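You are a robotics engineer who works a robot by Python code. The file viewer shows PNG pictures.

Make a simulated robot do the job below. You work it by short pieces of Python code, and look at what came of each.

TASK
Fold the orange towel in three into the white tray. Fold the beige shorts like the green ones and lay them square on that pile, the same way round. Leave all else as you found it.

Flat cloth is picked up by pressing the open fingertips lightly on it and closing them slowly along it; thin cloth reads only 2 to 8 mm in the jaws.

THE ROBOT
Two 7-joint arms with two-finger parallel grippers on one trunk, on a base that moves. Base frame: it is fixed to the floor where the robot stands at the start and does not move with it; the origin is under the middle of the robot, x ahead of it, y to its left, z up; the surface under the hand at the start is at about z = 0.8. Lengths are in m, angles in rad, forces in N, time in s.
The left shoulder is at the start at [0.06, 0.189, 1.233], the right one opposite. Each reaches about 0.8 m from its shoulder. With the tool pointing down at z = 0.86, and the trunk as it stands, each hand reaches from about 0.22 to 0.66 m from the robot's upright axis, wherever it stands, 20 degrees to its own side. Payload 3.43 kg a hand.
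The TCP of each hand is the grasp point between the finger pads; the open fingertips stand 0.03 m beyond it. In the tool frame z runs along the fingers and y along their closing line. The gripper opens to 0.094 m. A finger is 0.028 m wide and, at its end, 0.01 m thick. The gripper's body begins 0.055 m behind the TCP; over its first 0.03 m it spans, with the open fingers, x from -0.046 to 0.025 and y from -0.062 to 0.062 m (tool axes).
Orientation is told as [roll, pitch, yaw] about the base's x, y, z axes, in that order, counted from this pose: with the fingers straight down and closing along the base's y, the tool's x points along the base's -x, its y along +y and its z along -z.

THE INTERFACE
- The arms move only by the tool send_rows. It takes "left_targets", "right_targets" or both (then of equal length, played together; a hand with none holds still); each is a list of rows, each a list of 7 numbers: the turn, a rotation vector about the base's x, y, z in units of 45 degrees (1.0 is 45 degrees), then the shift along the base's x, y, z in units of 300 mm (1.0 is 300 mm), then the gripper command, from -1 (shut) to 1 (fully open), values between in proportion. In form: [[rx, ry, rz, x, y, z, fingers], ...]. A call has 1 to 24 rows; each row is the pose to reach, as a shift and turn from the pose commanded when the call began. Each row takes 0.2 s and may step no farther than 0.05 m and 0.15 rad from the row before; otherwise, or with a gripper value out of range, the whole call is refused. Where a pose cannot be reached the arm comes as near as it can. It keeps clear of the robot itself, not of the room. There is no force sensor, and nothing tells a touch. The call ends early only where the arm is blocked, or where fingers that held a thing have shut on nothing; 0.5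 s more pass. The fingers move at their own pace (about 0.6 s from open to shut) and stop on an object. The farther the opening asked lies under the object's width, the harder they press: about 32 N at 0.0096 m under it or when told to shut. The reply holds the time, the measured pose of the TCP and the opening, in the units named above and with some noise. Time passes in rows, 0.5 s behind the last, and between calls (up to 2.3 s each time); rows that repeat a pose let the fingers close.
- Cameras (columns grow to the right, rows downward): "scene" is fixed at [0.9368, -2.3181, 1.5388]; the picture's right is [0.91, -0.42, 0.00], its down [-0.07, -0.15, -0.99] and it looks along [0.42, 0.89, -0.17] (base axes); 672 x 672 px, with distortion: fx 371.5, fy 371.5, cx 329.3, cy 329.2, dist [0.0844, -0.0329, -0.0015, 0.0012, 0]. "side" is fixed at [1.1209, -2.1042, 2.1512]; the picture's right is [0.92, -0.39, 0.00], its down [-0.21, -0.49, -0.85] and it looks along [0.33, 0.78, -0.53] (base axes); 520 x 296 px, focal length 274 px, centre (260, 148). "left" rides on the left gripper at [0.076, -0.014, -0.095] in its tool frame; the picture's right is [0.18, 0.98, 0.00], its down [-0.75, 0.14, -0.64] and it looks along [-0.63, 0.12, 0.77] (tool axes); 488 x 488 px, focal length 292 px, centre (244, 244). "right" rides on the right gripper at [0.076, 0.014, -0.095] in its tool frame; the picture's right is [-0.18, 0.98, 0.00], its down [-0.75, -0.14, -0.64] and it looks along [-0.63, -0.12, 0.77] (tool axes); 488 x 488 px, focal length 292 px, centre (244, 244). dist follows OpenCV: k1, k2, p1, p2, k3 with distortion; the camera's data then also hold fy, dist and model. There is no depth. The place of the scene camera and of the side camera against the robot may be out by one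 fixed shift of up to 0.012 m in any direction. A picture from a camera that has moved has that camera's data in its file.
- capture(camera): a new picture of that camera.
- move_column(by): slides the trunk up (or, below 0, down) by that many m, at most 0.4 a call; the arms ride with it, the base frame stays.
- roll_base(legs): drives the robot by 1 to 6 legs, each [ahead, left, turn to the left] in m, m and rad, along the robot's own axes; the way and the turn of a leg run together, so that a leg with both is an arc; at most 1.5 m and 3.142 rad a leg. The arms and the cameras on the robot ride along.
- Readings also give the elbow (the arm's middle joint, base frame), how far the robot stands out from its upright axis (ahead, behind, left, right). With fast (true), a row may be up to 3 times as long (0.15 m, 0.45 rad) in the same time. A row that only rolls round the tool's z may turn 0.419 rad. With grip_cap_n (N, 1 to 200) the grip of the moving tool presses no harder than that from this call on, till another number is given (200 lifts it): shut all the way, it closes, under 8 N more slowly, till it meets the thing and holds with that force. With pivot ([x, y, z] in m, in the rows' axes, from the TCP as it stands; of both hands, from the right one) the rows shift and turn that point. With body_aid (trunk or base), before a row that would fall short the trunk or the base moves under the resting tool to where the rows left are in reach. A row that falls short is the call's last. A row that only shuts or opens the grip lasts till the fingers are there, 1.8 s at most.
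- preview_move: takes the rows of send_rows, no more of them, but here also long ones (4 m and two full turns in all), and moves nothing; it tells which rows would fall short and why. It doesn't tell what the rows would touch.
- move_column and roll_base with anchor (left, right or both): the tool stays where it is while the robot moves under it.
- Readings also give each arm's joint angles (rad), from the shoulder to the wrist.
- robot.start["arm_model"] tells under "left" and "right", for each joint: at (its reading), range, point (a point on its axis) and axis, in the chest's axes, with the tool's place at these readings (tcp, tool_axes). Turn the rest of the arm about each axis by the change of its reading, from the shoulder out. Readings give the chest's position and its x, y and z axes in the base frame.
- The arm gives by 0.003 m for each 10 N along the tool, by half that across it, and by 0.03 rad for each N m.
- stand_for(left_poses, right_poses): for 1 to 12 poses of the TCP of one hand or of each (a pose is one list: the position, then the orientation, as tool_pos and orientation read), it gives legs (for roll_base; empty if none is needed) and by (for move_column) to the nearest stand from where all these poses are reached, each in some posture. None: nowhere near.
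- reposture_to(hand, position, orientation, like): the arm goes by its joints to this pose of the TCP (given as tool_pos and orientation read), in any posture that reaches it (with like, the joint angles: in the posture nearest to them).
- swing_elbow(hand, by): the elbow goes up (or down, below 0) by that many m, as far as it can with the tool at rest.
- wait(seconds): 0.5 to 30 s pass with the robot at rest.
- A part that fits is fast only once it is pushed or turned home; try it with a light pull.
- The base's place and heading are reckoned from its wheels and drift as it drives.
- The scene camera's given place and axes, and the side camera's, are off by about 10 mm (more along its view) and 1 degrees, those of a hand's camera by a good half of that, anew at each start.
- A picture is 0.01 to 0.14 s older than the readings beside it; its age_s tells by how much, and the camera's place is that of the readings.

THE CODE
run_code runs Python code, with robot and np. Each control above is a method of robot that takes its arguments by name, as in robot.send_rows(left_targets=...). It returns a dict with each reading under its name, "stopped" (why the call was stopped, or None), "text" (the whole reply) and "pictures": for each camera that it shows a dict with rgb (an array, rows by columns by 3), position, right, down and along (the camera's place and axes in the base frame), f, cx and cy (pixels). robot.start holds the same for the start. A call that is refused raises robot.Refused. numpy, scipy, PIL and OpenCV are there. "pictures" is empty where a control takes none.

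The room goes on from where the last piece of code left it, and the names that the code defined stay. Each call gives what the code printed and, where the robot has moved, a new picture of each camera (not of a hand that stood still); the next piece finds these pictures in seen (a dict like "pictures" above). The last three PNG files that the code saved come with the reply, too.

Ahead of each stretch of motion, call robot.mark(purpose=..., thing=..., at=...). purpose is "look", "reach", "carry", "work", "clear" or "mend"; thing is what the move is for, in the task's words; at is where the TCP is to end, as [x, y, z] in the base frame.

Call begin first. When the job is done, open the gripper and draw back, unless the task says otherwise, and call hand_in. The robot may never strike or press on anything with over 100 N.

Request:
begin()

```text
The code runs in /workdir/runs/start0.
time: 0.0
left_tool_pos: [0.4234, 0.2126, 1.0568]
left_orientation: [-0.002, -0.005, -0.003]
left_gripper_width: 0.094
left_joint angles: [0.065, 0.384, 0.344, 1.868, 0.003, 0.541, -0.072]
left_elbow: [0.2501, 0.2012, 1.4759]
right_tool_pos: [0.3446, -0.0666, 0.9975]
right_orientation: [0.0, 0.0, 0.0]
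right_gripper_width: 0.094
right_joint angles: [-0.407, 0.398, 0.466, 2.018, -0.002, 0.258, 0.407]
right_elbow: [0.2478, -0.108, 1.456]
trunk travel left (down, up): [-0.805, 0.185]
robot x, y, heading: [-0.0034, -0.0022, 0.006]
stands out: [0.47, 0.23, 0.28, 0.27]
chest position: [0.002, 0.0005, 1.2326]
chest axes: [[1.0, 0.0, -0.0015], [0.0, 1.0, -0.0005], [0.0015, 0.0005, 1.0]]
at 0 s; pictures: scene, right, left, side
```

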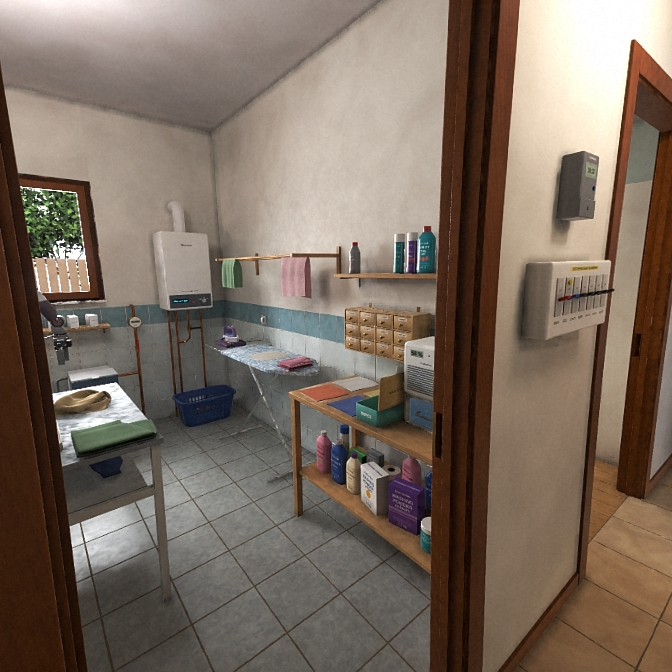

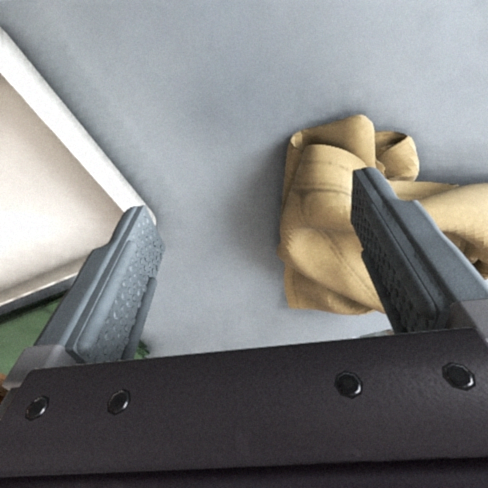

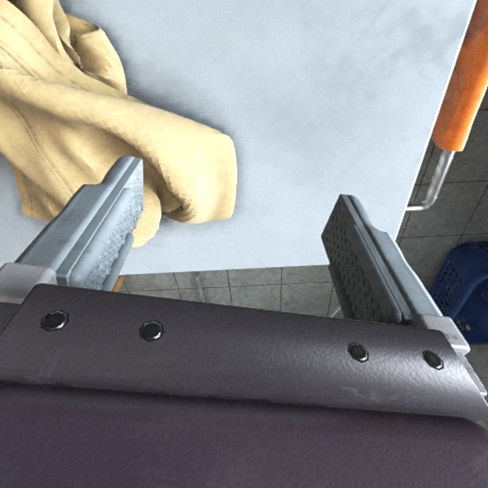

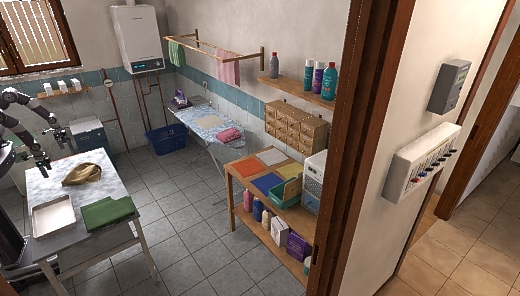

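```python
from PIL import Image
import cv2
S=robot.start
print(S.keys())
for k,v in S.items():
    if k not in('pictures','text'): print(k,v)
for k,p in S['pictures'].items():
    print(k,{a:(b if a!='rgb' else b.shape) for a,b in p.items()})
def crop(p,box,s,name):
    im=Image.fromarray(p['rgb']).crop(box)
    im=im.resize((im.width*s,im.height*s),Image.LANCZOS); im.save(name)
P=S['pictures']
crop(P['side'],(0,100,180,296),6,'a.png')
crop(P['scene'],(20,290,220,540),5,'b.png')
```

```text
dict_keys(['stopped', 'text', 'time', 'left_tool_pos', 'left_orientation', 'left_gripper_width', 'left_joint angles', 'left_elbow', 'right_tool_pos', 'right_orientation', 'right_gripper_width', 'right_joint angles', 'right_elbow', 'trunk travel left (down, up)', 'robot x, y, heading', 'stands out', 'chest position', 'chest axes', 'pictures', 'arm_model'])
stopped None
time 0.0
left_tool_pos [0.4234, 0.2126, 1.0568]
left_orientation [-0.002, -0.005, -0.003]
left_gripper_width 0.094
left_joint angles [0.065, 0.384, 0.344, 1.868, 0.003, 0.541, -0.072]
left_elbow [0.2501, 0.2012, 1.4759]
right_tool_pos [0.3446, -0.0666, 0.9975]
right_orientation [0.0, 0.0, 0.0]
right_gripper_width 0.094
right_joint angles [-0.407, 0.398, 0.466, 2.018, -0.002, 0.258, 0.407]
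right_elbow [0.2478, -0.108, 1.456]
trunk travel left (down, up) [-0.805, 0.185]
robot x, y, heading [-0.0034, -0.0022, 0.006]
stands out [0.47, 0.23, 0.28, 0.27]
chest position [0.002, 0.0005, 1.2326]
chest axes [[1.0, 0.0, -0.0015], [0.0, 1.0, -0.0005], [0.0015, 0.0005, 1.0]]
arm_model {'left': {'at': [0.06528, 0.38345, 0.34313, 1.8675, 0.00314, 0.5407, -0.07173], 'range': [[-2.25147, 2.25147], [-0.31416, 2.70526], [-0.45379, 1.65806], [0.03491, 2.56563], [-2.86234, 2.86234], [-2.00713, 0.95993], [-3.00197, 3.00197]], 'point': [[0.0583, 0.1883, -0.0994], [0.0581, 0.1883, 0.0006], [0.1172, 0.1921, 0.1479], [0.2481, 0.2006, 0.2437], [0.3227, 0.2055, 0.188], [0.4185, 0.2118, 0.0311], [0.4191, 0.2118, -0.0389]], 'axis': [[-0.0015, -0.0005, 1.0], [-0.0653, 0.9979, 0.0004], [-0.0653, 0.9979, 0.0004], [-0.0653, 0.9979, 0.0004], [-0.5208, -0.0344, 0.853], [-0.068, 0.9977, -0.0013], [-0.0084, 0.0007, 1.0]], 'slides': [False, False, False, False, False, False, False], 'tcp': [0.4202, 0.2117, -0.1739], 'tool_axes': [[-1.0, 0.0037, -0.0084], [0.0037, 1.0, -0.0007], [0.0084, -0.0007, -1.0]]}, 'right': {'at': [-0.40579, 0.39759, 0.46688, 2.01708, -0.00105, 0.25813, 0.40736], 'range': [[-2.25147, 2.25147], [-0.31416, 2.70526], [-0.45379, 1.65806], [0.03491, 2.56563], [-2.86234, 2.86234], [-2.00713, 0.95993], [-3.00197, 3.00197]], 'point': [[0.0583, -0.1894, -0.0996], [0.0581, -0.1894, 0.0004], [0.1144, -0.1652, 0.1469], [0.2459, -0.1087, 0.2238], [0.2973, -0.0866, 0.1492], [0.341, -0.0679, -0.0285], [0.3412, -0.0678, -0.0985]], 'axis': [[0.0015, 0.0005, -1.0], [-0.3948, 0.9188, -0.0002], [-0.3948, 0.9188, -0.0002], [-0.3948, 0.9188, -0.0002], [0.2378, 0.102, -0.9659], [-0.3957, 0.9184, -0.0004], [0.0035, 0.0011, -1.0]], 'slides': [False, False, False, False, False, False, False], 'tcp':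 [0.3417, -0.0677, -0.2335], 'tool_axes': [[-1.0, 0.0005, -0.0035], [0.0005, 1.0, 0.0011], [0.0035, 0.0011, -1.0]]}}
scene {'position': array([ 0.9368, -2.3181,  1.5388]), 'right': array([ 0.9068, -0.4215,  0.    ]), 'down': array([-0.0699, -0.1505, -0.9861]), 'along': array([ 0.4157,  0.8942, -0.1659]), 'f': 371.5, 'cx': 329.3, 'cy': 329.2, 'fy': 371.5, 'dist': array([ 0.0844, -0.0329, -0.0015,  0.0012,  0.    ]), 'model': 'radial', 'age_s': 0.075, 'rgb': (672, 672, 3)}
right {'position': array([ 0.2689, -0.0515,  1.0916]), 'right': array([1.857e-01, 9.826e-01, 4.000e-04]), 'down': array([ 0.7533, -0.1426,  0.6421]), 'along': array([ 0.631 , -0.1189, -0.7667]), 'f': 292.4, 'cx': 244.0, 'cy': 244.0, 'age_s': 0.078, 'rgb': (488, 488, 3)}
left {'position': array([0.346 , 0.198 , 1.1513]), 'right': array([-0.1792,  0.9838, -0.0024]), 'down': array([0.751 , 0.1384, 0.6456]), 'along': array([ 0.6354,  0.1139, -0.7636]), 'f': 292.4, 'cx': 244.0, 'cy': 244.0, 'age_s': 0.077, 'rgb': (488, 488, 3)}
side {'position': array([ 1.1209, -2.1042,  2.1512]), 'right': array([ 0.9222, -0.3867,  0.    ]), 'down': array([-0.2053, -0.4897, -0.8473]), 'along': array([ 0.3276,  0.7814, -0.531 ]), 'f': 273.5, 'cx': 260.0, 'cy': 148.0, 'age_s': 0.098, 'rgb': (296, 520, 3)}
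at 0 s; pictures: a.png, b.png
```

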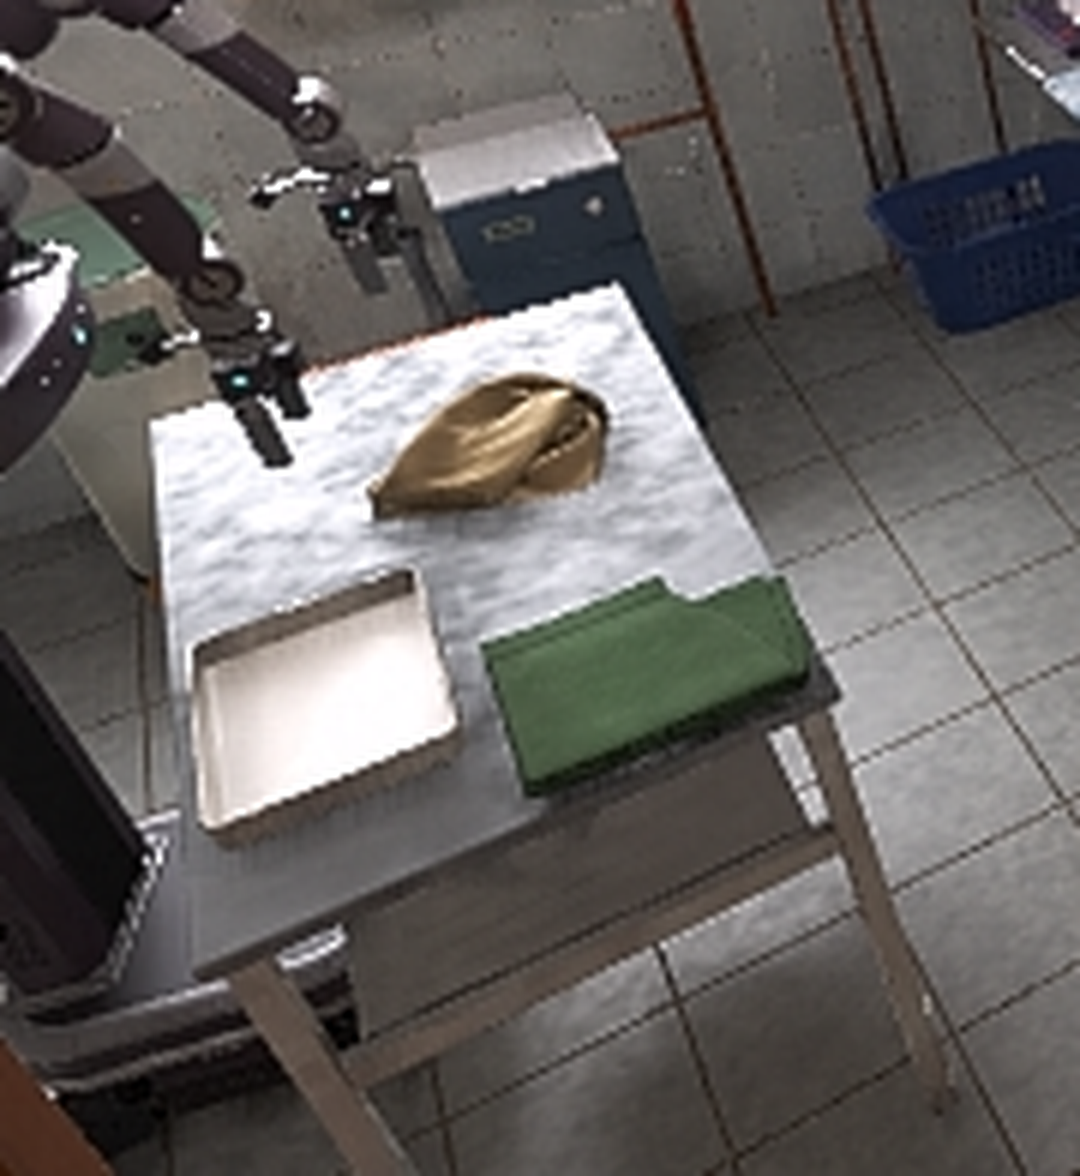

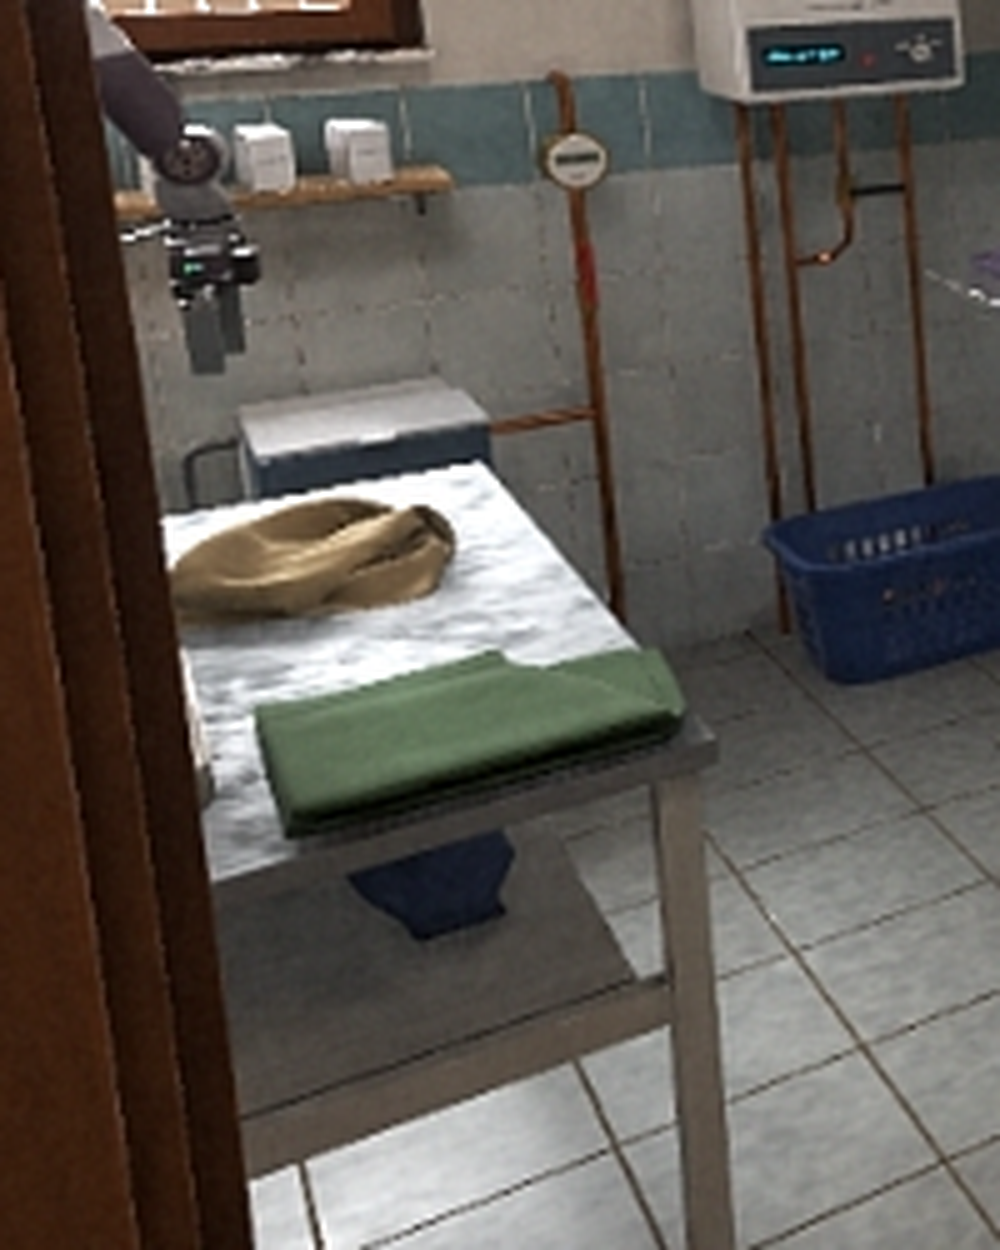

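```python
def ray(p,u,v):
    if 'dist' in p and p.get('dist') is not None:
        K=np.array([[p['f'],0,p['cx']],[0,p.get('fy',p['f']),p['cy']],[0,0,1]])
        x,y=cv2.undistortPoints(np.array([[[u,v]]],float),K,np.array(p['dist']))[0,0]
    else:
        x,y=(u-p['cx'])/p['f'],(v-p['cy'])/p['f']
    d=np.array(p['along'])+x*np.array(p['right'])+y*np.array(p['down'])
    return np.array(p['position']),d/np.linalg.norm(d)
def onz(p,u,v,z):
    o,d=ray(p,u,v); return o+d*(z-o[2])/d[2]
def proj(p,X):
    X=np.asarray(X,float); D=X-np.array(p['position'])
    a=D@np.array(p['along']); x=D@np.array(p['right'])/a; y=D@np.array(p['down'])/a
    if 'dist' in p and p.get('dist') is not None:
        k1,k2,p1,p2,k3=p['dist']; r2=x*x+y*y; g=1+k1*r2+k2*r2*r2+k3*r2**3
        x,y=x*g+2*p1*x*y+p2*(r2+2*x*x), y*g+p1*(r2+2*y*y)+2*p2*x*y
    u=p['cx']+p['f']*x; v=p['cy']+p.get('fy',p['f'])*y
    u=np.where(a>0.01,u,-1e4); v=np.where(a>0.01,v,-1e4)
    return np.stack([u,v],-1)
def tri(obs):
    A=np.zeros((3,3));b=np.zeros(3)
    for p,u,v in obs:
        o,d=ray(p,u,v); M=np.eye(3)-np.outer(d,d); A+=M;b+=M@o
    X=np.linalg.solve(A,b)
    return X,[np.round(proj(p,X)-[u,v],1) for p,u,v in obs]
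def top(p,z,xr=(0.1,1.0),yr=(-0.7,0.7),res=0.00125,name=None,grid=0.1):
    # picture: up = +x, left = +y
    xs=np.arange(xr[1],xr[0],-res); ys=np.arange(yr[1],yr[0],-res)
    X,Y=np.meshgrid(xs,ys,indexing='ij')
    uv=proj(p,np.stack([X,Y,np.full_like(X,z)],-1)).astype(np.float32)
    im=cv2.remap(np.ascontiguousarray(p['rgb']),uv[...,0],uv[...,1],cv2.INTER_CUBIC)
    if grid:
        ov=im.copy()
        for x in np.arange(np.ceil(xr[0]/grid)*grid,xr[1],grid):
            r=int(round((xr[1]-x)/res)); cv2.line(ov,(0,r),(im.shape[1],r),(255,0,255),1)
        for y in np.arange(np.ceil(yr[0]/grid)*grid,yr[1],grid):
            c=int(round((yr[1]-y)/res)); cv2.line(ov,(c,0),(c,im.shape[0]),(255,0,255),1)
        im=cv2.addWeighted(ov,0.3,im,0.7,0)
        for x in np.arange(np.ceil(xr[0]/grid)*grid,xr[1],grid):
            r=int(round((xr[1]-x)/res)); cv2.putText(im,'%.2f'%x,(2,r-2),0,0.45,(255,0,0),1)
        for y in np.arange(np.ceil(yr[0]/grid)*grid,yr[1],grid):
            c=int(round((yr[1]-y)/res)); cv2.putText(im,'%.2f'%y,(c+2,12),0,0.45,(255,0,0),1)
    if name: Image.fromarray(im).save(name)
    return im
top(P['side'],0.8,name='a.png',xr=(0.0,1.1),yr=(-0.8,0.8),res=0.0015)
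a=top(P['left'],0.8,xr=(0.0,1.1),yr=(-0.8,0.8),res=0.0015); b=top(P['right'],0.8,xr=(0.0,1.1),yr=(-0.8,0.8),res=0.0015)
Image.fromarray(np.vstack([a,b])).save('b.png')
crop(P['scene'],(200,230,450,450),5,'c.png')
```

```text
at 0 s; pictures: a.png, b.png, c.png
```

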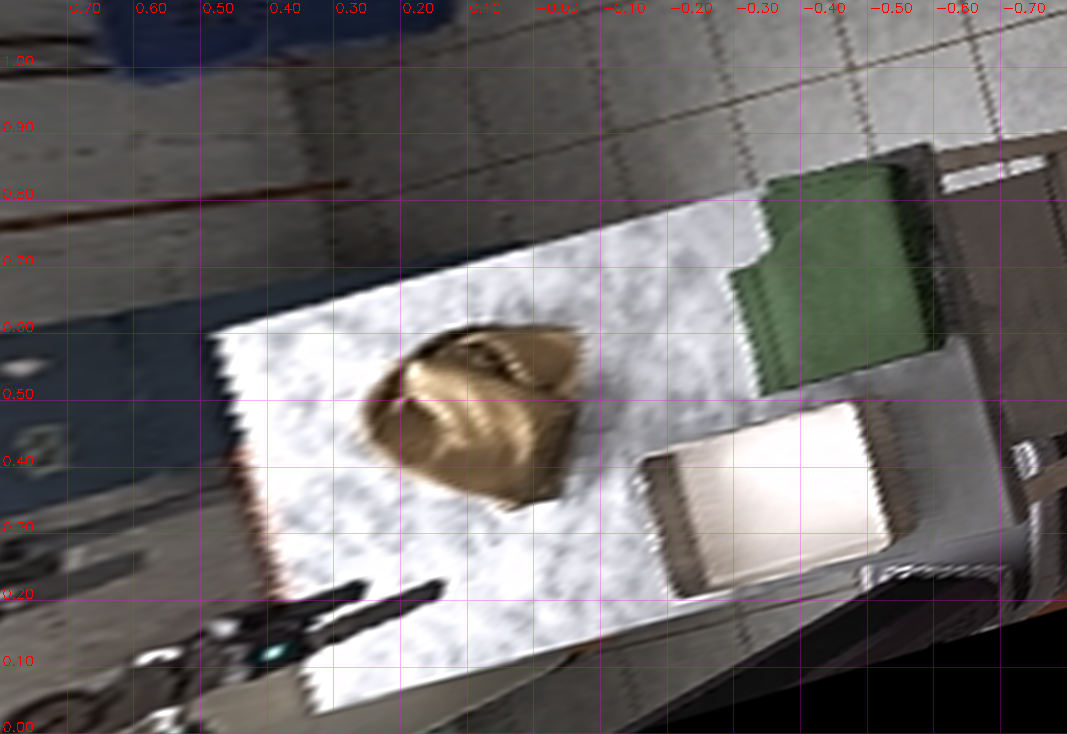

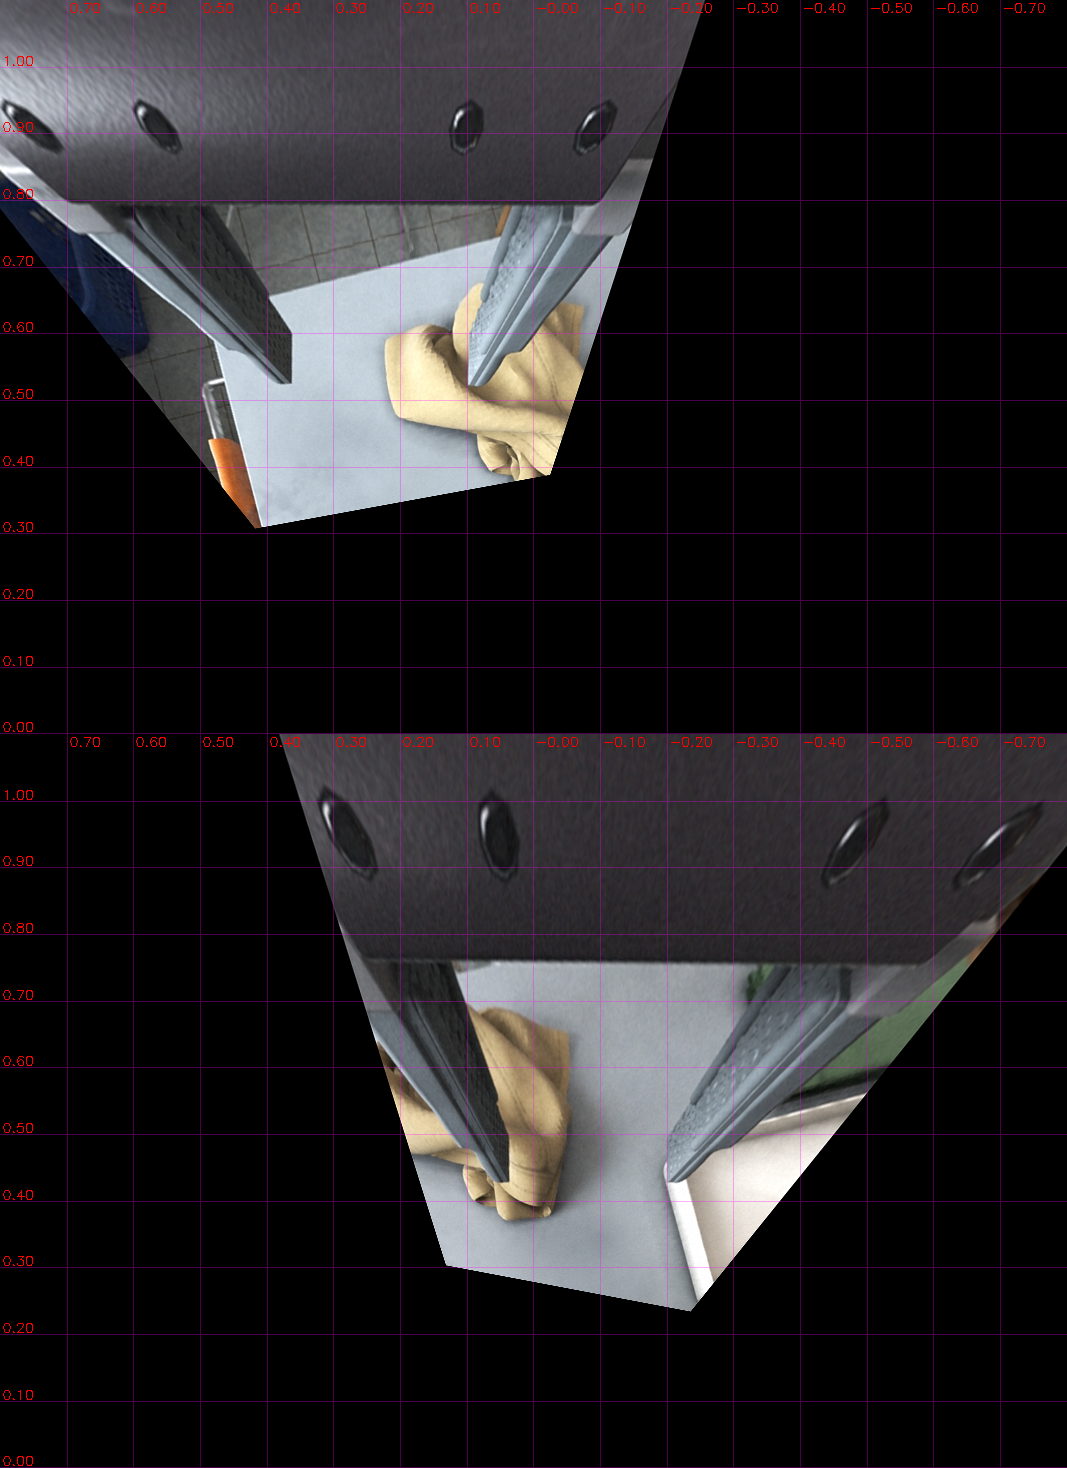

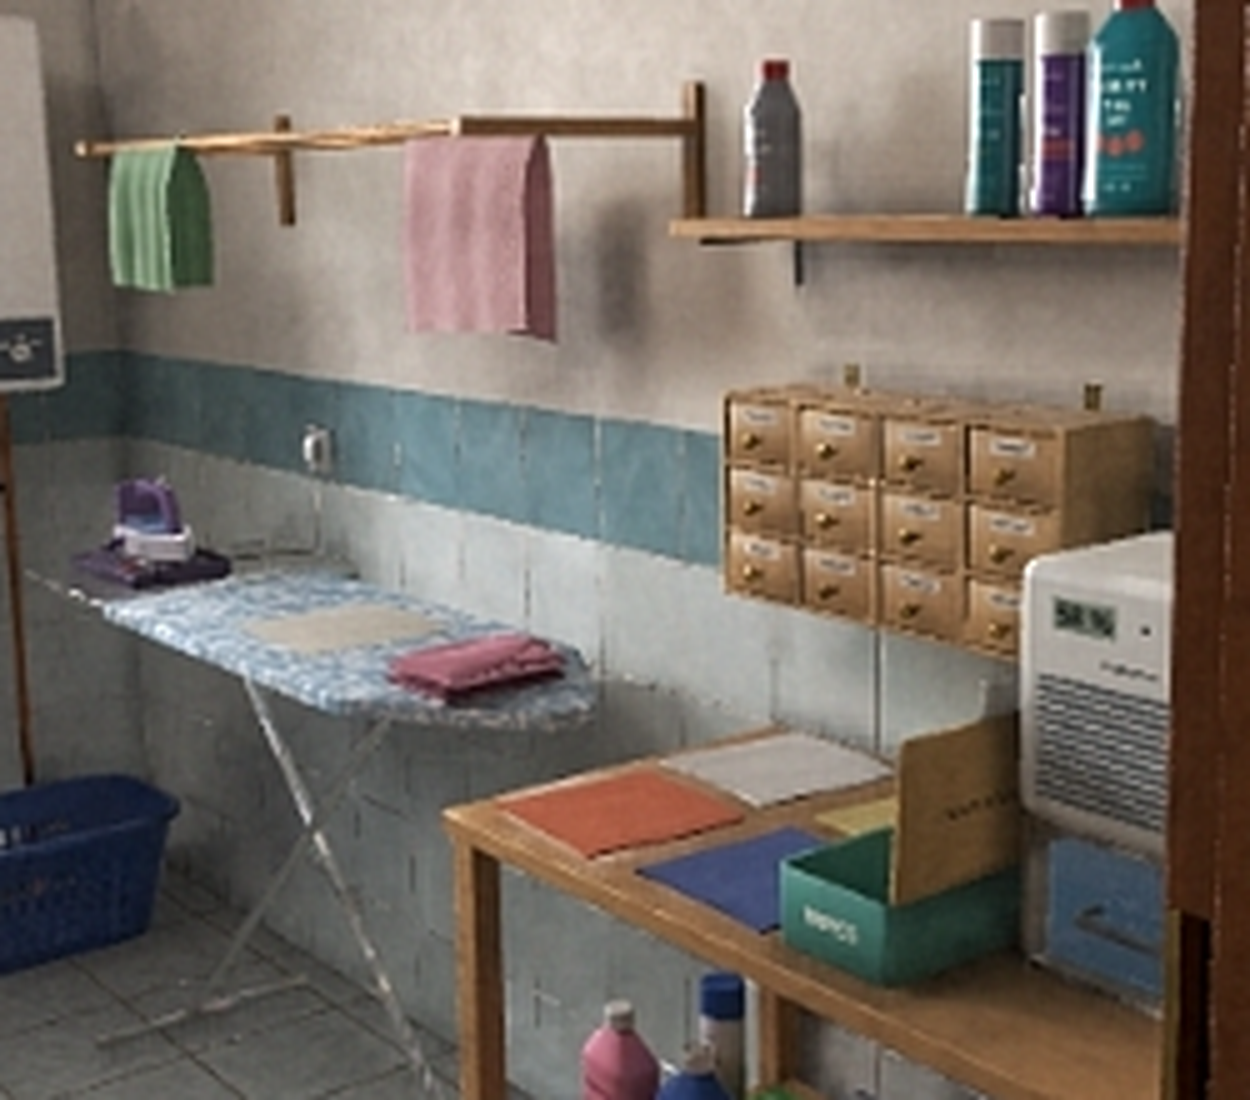

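```python
TH=np.radians(14.3)
U=np.array([np.cos(TH),np.sin(TH),0]);V=np.array([-np.sin(TH),np.cos(TH),0]);Z=np.array([0,0,1.])
def T(X): X=np.asarray(X); return np.array([X@U,X@V,X@Z]).T
def B(t): t=np.asarray(t,float); return t[...,0:1]*U+t[...,1:2]*V+t[...,2:3]*Z
sd=P['side'];sc=P['scene']
def s6(x,y): return (x/6-0.5,100+y/6-0.5)
def c5(x,y): return (20+x/5-0.5,290+y/5-0.5)
for n,pt,z in [('hamper bottom',(150,585),0),('wall base',(700,335),0),('wall base2',(880,290),0),('wall base L',(20,540),0),('table leg',(945,1105),0),('basket',(950,330),0)]:
    print(n,T(onz(sd,*s6(*pt),z)).round(3))
for n,a,b in [('machine front R top',(618,160),(490,422)),('machine front L top',(440,208),(255,458)),('machine back R top',(570,92),(440,380)),('table far left',(618,283),(482,461)),('table far right',(840,690),(716,738)),('green1',(485,648),(256,708)),('green2',(660,578),(498,651)),('green3',(783,576),(655,648)),('green4',(808,665),(682,705)),('green5',(525,780),(290,815))]:
    X,e=tri([(sd,*s6(*a)),(sc,*c5(*b))]); print(n,T(X).round(3),e)
L=P['left'];R=P['right']
for pt in [(475,0),(397,240),(130,275),(325,265)]:
    print('L',pt,T(onz(L,*pt,0.8)).round(3))
for z in (0.74,0.77,0.8):
    print(z,[T(onz(L,*pt,z)).round(3) for pt in [(448,148),(432,205),(406,209),(487,10)]])
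crop(L,(330,0,488,260),4,'a.png')
# average some side frames to lessen grain
fr=[robot.capture(camera='side') for i in range(1)]
print(fr[0].keys())
```

```text
hamper bottom [-0.171  1.21   0.   ]
wall base [0.886 1.498 0.   ]
wall base2 [1.29  1.444 0.   ]
wall base L [-0.375  1.528  0.   ]
table leg [ 0.682 -0.749  0.   ]
basket [1.365 1.163 0.   ]
machine front R top [0.851 0.984 0.677] [array([5., 1.]), array([-7., -2.])]
machine front L top [0.548 0.995 0.672] [array([4.8, 0.8]), array([-6.9, -1.7])]
machine back R top [0.841 1.384 0.67 ] [array([5.2, 1.2]), array([-7. , -2.2])]
table far left [0.733 0.272 0.801] [array([4.7, 0.7]), array([-6.7, -1.6])]
table far right [ 0.734 -0.798  0.803] [array([3.8, 0.2]), array([-5.7, -0.9])]
green1 [ 0.436 -0.514  0.823] [array([ 4.5, -0. ]), array([-7. , -0.9])]
green2 [ 0.62  -0.508  0.822] [array([4.2, 0.2]), array([-6.3, -1. ])]
green3 [ 0.737 -0.586  0.817] [array([3.9, 0.2]), array([-5.8, -1. ])]
green4 [ 0.715 -0.768  0.829] [array([3.9, 0.2]), array([-5.9, -0.9])]
green5 [ 0.437 -0.74   0.812] [array([ 4.6, -0.2]), array([-7.4, -0.8])]
L (475, 0) [0.401 0.318 0.8  ]
L (397, 240) [0.688 0.323 0.8  ]
L (130, 275) [ 0.737 -0.117  0.8  ]
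L (325, 265) [0.735 0.217 0.8  ]
0.74 [array([0.57 , 0.387, 0.74 ]), array([0.668, 0.397, 0.74 ]), array([0.673, 0.357, 0.74 ]), array([0.414, 0.371, 0.74 ])]
0.77 [array([0.557, 0.366, 0.77 ]), array([0.647, 0.376, 0.77 ]), array([0.652, 0.338, 0.77 ]), array([0.411, 0.351, 0.77 ])]
0.8 [array([0.543, 0.346, 0.8  ]), array([0.626, 0.355, 0.8  ]), array([0.631, 0.32 , 0.8  ]), array([0.409, 0.332, 0.8  ])]
dict_keys(['stopped', 'text', 'taken', 'pictures'])
at 0 s; pictures: a.png
```

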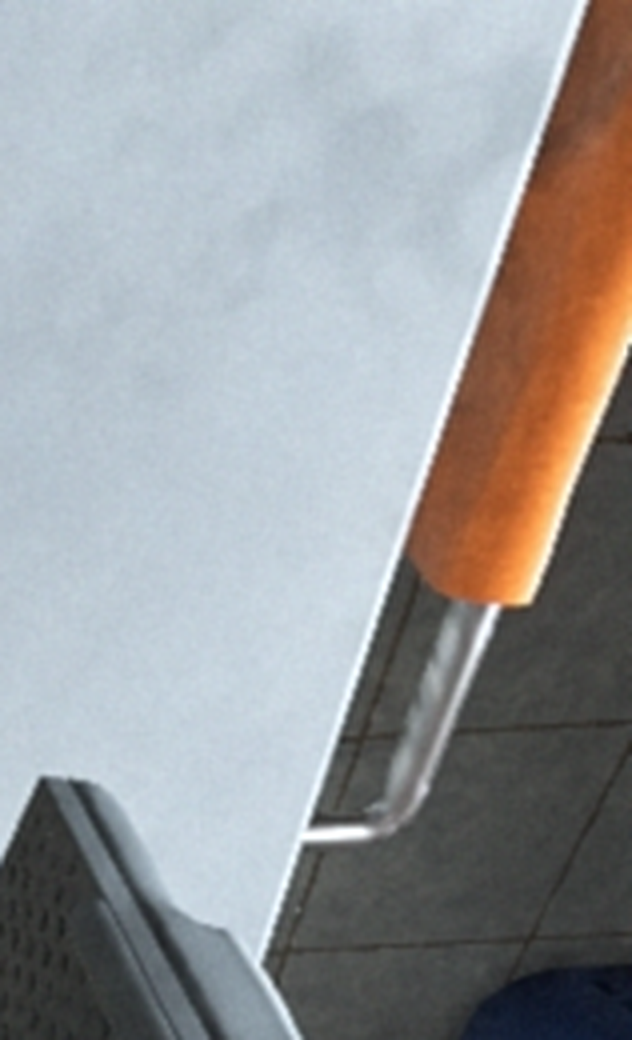

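```python
from scipy.spatial.transform import Rotation as Rot, Slerp
R0=np.diag([-1.,1,-1])
def RofO(o): return Rot.from_euler('xyz',o).as_matrix()@R0
def OofR(Rm): return Rot.from_matrix(Rm@R0.T).as_euler('xyz')
RT=Rot.from_euler('z',TH).as_matrix()
def ori(yaw=0,pitch=0,roll=0):
    # table-frame orientation, degrees; pitch>0 tilts the fingers toward the hand's heading
    return RT@Rot.from_euler('xyz',np.radians([roll,-pitch,yaw])).as_matrix()@R0
cmd={h:dict(p=np.array(S[h+'_tool_pos']),R=RofO(S[h+'_orientation']),g=1.0) for h in('left','right')}
last=S
def gw(w): return float(np.clip(w/0.094*2-1,-1,1))
def sync(r,hands=('left','right')):
    for h in hands:
        cmd[h]['p']=np.array(r[h+'_tool_pos']);cmd[h]['R']=RofO(r[h+'_orientation'])
def show(r):
    print('t',r['time'],'stopped',r['stopped'])
    for h in('left','right'):
        print(h,'T',T(r[h+'_tool_pos']).round(4),'cmd',T(cmd[h]['p']).round(4),'o',np.degrees(np.array(r[h+'_orientation'])-[0,0,TH]).round(1),'w',r[h+'_gripper_width'],'q',r[h+'_joint angles'])
def plan(wps,step=0.04,rstep=0.13,smooth=True):
    # wps: {hand:[(pT or None,R or None,g or None),...]}, same count for both hands -> per-row poses
    hs=list(wps); n=len(wps[hs[0]]); K={}
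    for h in hs:
        k=[(cmd[h]['p'],cmd[h]['R'],cmd[h]['g'])]
        for w in wps[h]:
            w=list(w)+[None]*(3-len(w))
            k.append((k[-1][0] if w[0] is None else B(w[0]),k[-1][1] if w[1] is None else w[1],k[-1][2] if w[2] is None else w[2]))
        K[h]=k
    steps=np.broadcast_to(step,n)
    d=[]
    for i in range(n):
        d.append(max(max(np.linalg.norm(K[h][i+1][0]-K[h][i][0])/steps[i],Rot.from_matrix(K[h][i+1][1]@K[h][i][1].T).magnitude()/rstep,1e-3) for h in hs))
    s=np.r_[0,np.cumsum(d)]; N=max(1,int(np.ceil(s[-1]-1e-6)))
    out={}
    from scipy.interpolate import PchipInterpolator
    for it in range(30):
        ts=np.linspace(0,s[-1],N+1); ok=True
        for h in hs:
            Pp=np.array([k[0] for k in K[h]])
            if smooth and n>1: pp=B(PchipInterpolator(s,T(Pp))(ts))
            else: pp=np.stack([np.interp(ts,s,Pp[:,j]) for j in range(3)],1)
            rr=Slerp(s,Rot.from_matrix([k[1] for k in K[h]]))(np.clip(ts,0,s[-1]))
            gg=np.interp(ts,s,[k[2] for k in K[h]])
            if np.linalg.norm(np.diff(pp,axis=0),axis=1).max()>0.0485: ok=False
            out[h]=[(pp[i],rr[i].as_matrix(),gg[i]) for i in range(1,N+1)]
        if ok: break
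        N+=1
    return out
def torows(h,poses,base=None):
    b=base or cmd[h]
    return [[*map(float,Rot.from_matrix(Rm@b['R'].T).as_rotvec()/(np.pi/4)),*map(float,(p-b['p'])/0.3),float(np.clip(g,-1,1))] for p,Rm,g in poses]
def play(tr,quiet=False,**kw):
    global last
    hs=list(tr);N=len(tr[hs[0]]); nch=int(np.ceil(N/24)); sz=int(np.ceil(N/nch))
    for a in range(0,N,sz):
        r=robot.send_rows(**{h+'_targets':torows(h,tr[h][a:a+sz]) for h in hs},**kw); last=r
        for h in hs:
            p,Rm,g=tr[h][a:a+sz][-1]; cmd[h].update(p=p,R=Rm,g=g)
        if r['stopped']:
            print(r['text']); show(r); sync(r,hs); raise RuntimeError('stopped')
    if not quiet: show(r)
    return r
def go(left=None,right=None,step=0.04,rstep=0.13,smooth=True,quiet=False,**kw):
    w={h:x for h,x in(('left',left),('right',right)) if x is not None}
    return play(plan(w,step,rstep,smooth),quiet,**kw)
def prev(left=None,right=None,step=0.04,rstep=0.13):
    w={h:x for h,x in(('left',left),('right',right)) if x is not None}
    tr=plan(w,step,rstep); N=len(next(iter(tr.values()))); idx=np.unique(np.linspace(0,N-1,min(N,24)).round().astype(int))
    r=robot.preview_move(**{h+'_targets':torows(h,[tr[h][i] for i in idx]) for h in tr}); print(N,r['text']); return r
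def mark(purpose,thing,atT): robot.mark(purpose=purpose,thing=thing,at=[float(x) for x in B(atT)])
print(T(cmd['left']['p']),T(cmd['right']['p']))
w=[((0.24,0.55,0.96),ori(-50))]
prev(left=w)
```

```text
[0.46279325 0.10143336 1.0568    ] [ 0.31747269 -0.14965231  0.9975    ]
13 every row is in reach
at 0 s; pictures: scene, side
```

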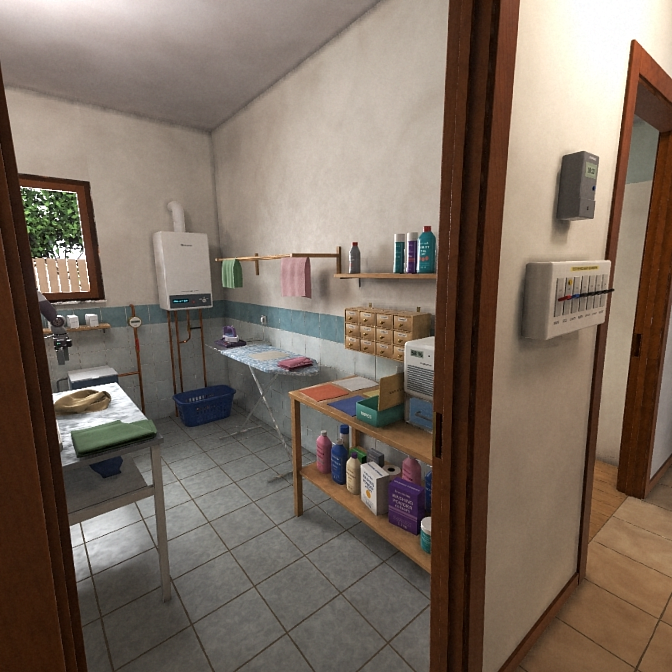

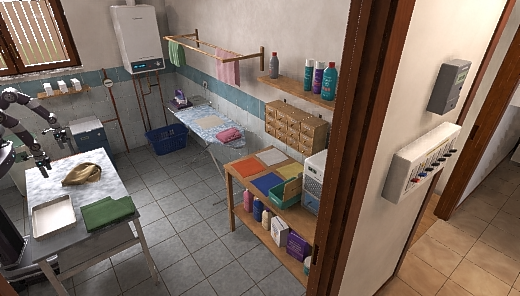

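```python
CAMT={}
for h in('left','right'):
    p=P[h];Rm=RofO(S[h+'_orientation']);t=np.array(S[h+'_tool_pos'])
    CAMT[h]=dict(position=Rm.T@(p['position']-t),right=Rm.T@p['right'],down=Rm.T@p['down'],along=Rm.T@p['along'])
print(CAMT)
def camat(h,pT,Rm):
    c=CAMT[h];return dict(position=B(pT)+Rm@c['position'],right=Rm@c['right'],down=Rm@c['down'],along=Rm@c['along'],f=292.4,cx=244,cy=244)
pts=B(np.array([[0.29,0.38,0.78],[0.56,0.38,0.78],[0.29,0.39,0.45],[0.56,0.39,0.45]]))
for pT,o in [((0.24,0.55,0.96),ori(-50)),((0.2,0.58,0.96),ori(-50)),((0.18,0.55,0.95),ori(-45,-10)),((0.16,0.52,0.95),ori(-40,-10)),((0.2,0.55,0.95),ori(-50,-15))]:
    print(pT,proj(camat('left',pT,o),pts).round(0).tolist())
```

```text
{'left': {'position': array([ 0.07688239, -0.01502188, -0.09485574]), 'right': array([ 1.82160312e-01,  9.83258986e-01, -4.77296766e-04]), 'down': array([-0.75380003,  0.13936842, -0.64211906]), 'along': array([-0.63122952,  0.11733898,  0.76653257])}, 'right': {'position': array([ 0.0757,  0.0151, -0.0941]), 'right': array([-1.857e-01,  9.826e-01, -4.000e-04]), 'down': array([-0.7533, -0.1426, -0.6421]), 'along': array([-0.631 , -0.1189,  0.7667])}}
(0.24, 0.55, 0.96) [[163.0, 241.0], [288.0, 337.0], [200.0, 137.0], [276.0, 220.0]]
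(0.2, 0.58, 0.96) [[171.0, 270.0], [286.0, 353.0], [203.0, 160.0], [275.0, 235.0]]
(0.18, 0.55, 0.95) [[178.0, 306.0], [288.0, 407.0], [206.0, 202.0], [271.0, 281.0]]
(0.16, 0.52, 0.95) [[194.0, 303.0], [287.0, 410.0], [215.0, 200.0], [271.0, 284.0]]
(0.2, 0.55, 0.95) [[177.0, 319.0], [305.0, 424.0], [204.0, 218.0], [277.0, 294.0]]
at 0 s; pictures: none, as the robot has not moved
```

```python
pT=(0.23,0.53,0.95);o=ori(-45,15)
print(proj(camat('left',pT,o),pts).round(0).tolist())
mark('reach','orange towel',pT)
r=go(left=[(pT,o)])
L1=robot.capture(camera='left')['pictures']['left']
crop(L1,(0,0,488,400),3,'a.png')
```

```text
[[174.0, 187.0], [286.0, 284.0], [212.0, 54.0], [285.0, 159.0]]
t 3.2 stopped None
left T [0.2288 0.5298 0.9499] cmd [0.23 0.53 0.95] o [  0.1 -15.  -44.9] w 0.094 q [1.609, 0.548, 0.806, 1.281, 0.356, 0.681, -2.44]
right T [ 0.3169 -0.1496  0.9981] cmd [ 0.3175 -0.1497  0.9975] o [  0.    0.  -14.3] w 0.094 q [-0.401, 0.398, 0.466, 2.018, 0.003, 0.26, 0.4]
at 3 s; pictures: scene, left, side, a.png
```

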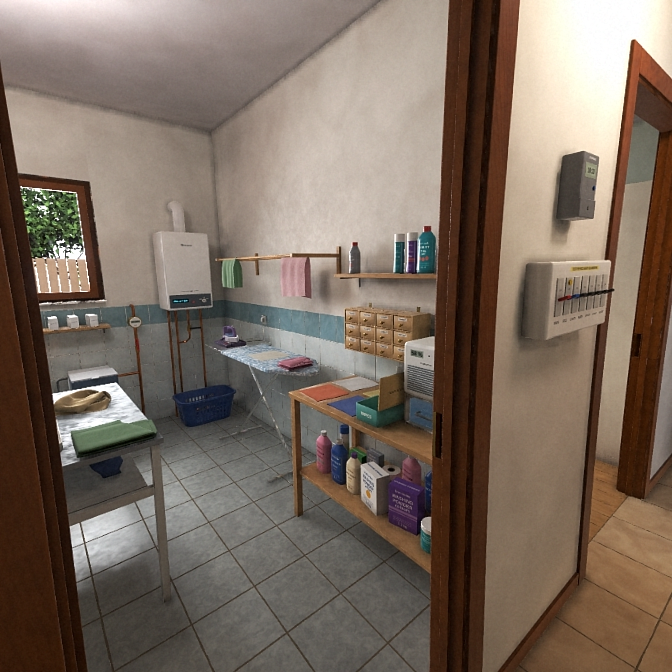

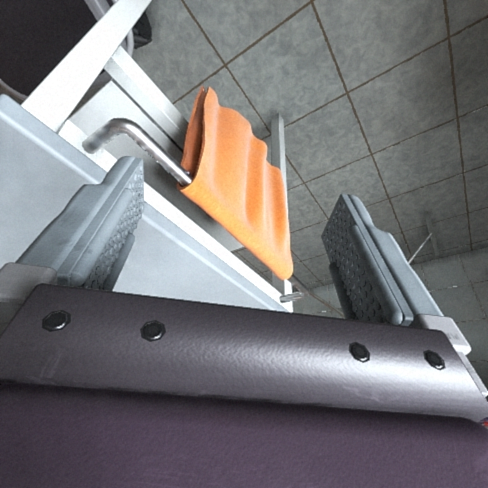

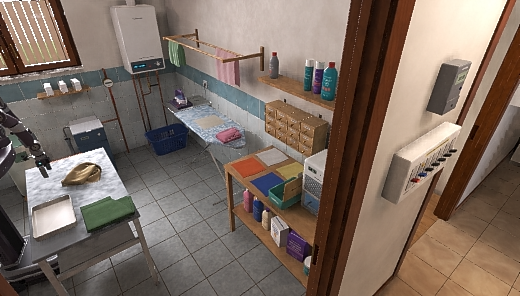

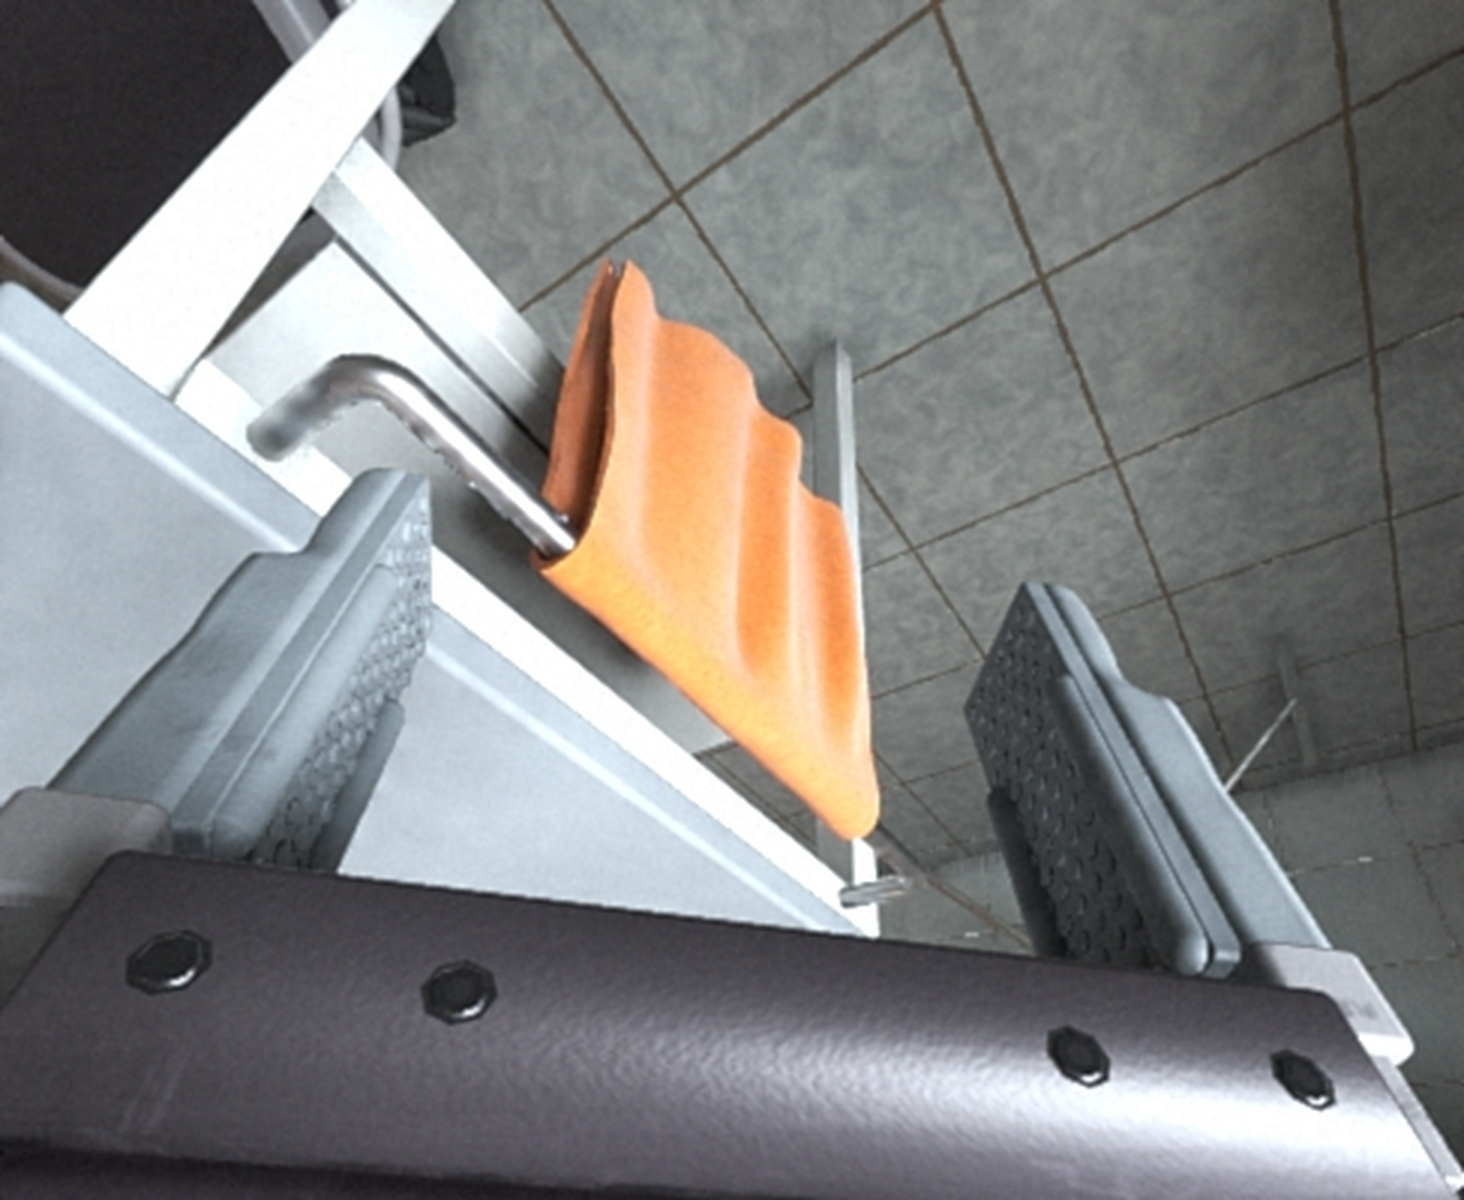

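```python
def s3(x,y): return (x/3-0.5,y/3-0.5)
def onv(p,u,v,vv):
    o,d=ray(p,u,v); return o+d*(vv-o@V)/(d@V)
def onu(p,u,v,uu):
    o,d=ray(p,u,v); return o+d*(uu-o@U)/(d@U)
for n,a,b in [('towel far top',(450,150.5),s3(860,838)),('rail far bend',(427,205),s3(905,885))]:
    X,e=tri([(L,*a),(L1,*b)]);print(n,T(X).round(3),e)
for vv in (0.37,0.38,0.39):
    print(vv)
    for n,b in [('near top',(548,568)),('rail near',(555,535)),('rail bend',(375,368)),('outer near corner',(628,260)),('inner near corner',(609,260)),('outer far corner',(838,505)),('far top',(860,838))]:
        print('  ',n,T(onv(L1,*s3(*b),vv)).round(3))
for b in [(0,283),(300,510),(430,598),(870,935)]: print('table edge',T(onz(L1,*s3(*b),0.8)).round(3))
print('rail root',T(onv(L1,*s3(268,440),0.30)).round(3),T(onv(L1,*s3(268,440),0.32)).round(3))
print('leg foot',T(onz(L1,*s3(838,342),0)).round(3))
print('base corner',T(onz(L1,*s3(400,130),0.15)).round(3),T(onz(L1,*s3(455,120),0.0)).round(3))
crop(L1,(150,70,310,300),6,'a.png')
```

```text
towel far top [0.565 0.376 0.766] [array([1.1, 1.4]), array([-1. , -0.9])]
rail far bend [0.647 0.369 0.764] [array([-1.1, -1.6]), array([1. , 1.1])]
0.37
   near top [0.308 0.37  0.762]
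   rail near [0.307 0.37  0.742]
   rail bend [0.216 0.37  0.742]
   outer near corner [0.312 0.37  0.503]
   inner near corner [0.3   0.37  0.524]
   outer far corner [0.565 0.37  0.465]
   far top [0.579 0.37  0.759]
0.38
   near top [0.301 0.38  0.774]
   rail near [0.3   0.38  0.755]
   rail bend [0.213 0.38  0.755]
   outer near corner [0.305 0.38  0.527]
   inner near corner [0.293 0.38  0.547]
   outer far corner [0.546 0.38  0.49 ]
   far top [0.56  0.38  0.771]
0.39
   near top [0.293 0.39  0.786]
   rail near [0.293 0.39  0.768]
   rail bend [0.21  0.39  0.767]
   outer near corner [0.297 0.39  0.55 ]
   inner near corner [0.286 0.39  0.57 ]
   outer far corner [0.527 0.39  0.516]
   far top [0.54  0.39  0.783]
table edge [0.131 0.351 0.8  ]
table edge [0.221 0.35  0.8  ]
table edge [0.272 0.354 0.8  ]
table edge [0.629 0.349 0.8  ]
rail root [0.214 0.3   0.733] [0.21  0.32  0.753]
leg foot [0.69  0.312 0.   ]
base corner [0.225 0.125 0.15 ] [0.264 0.101 0.   ]
at 3 s; pictures: a.png
```

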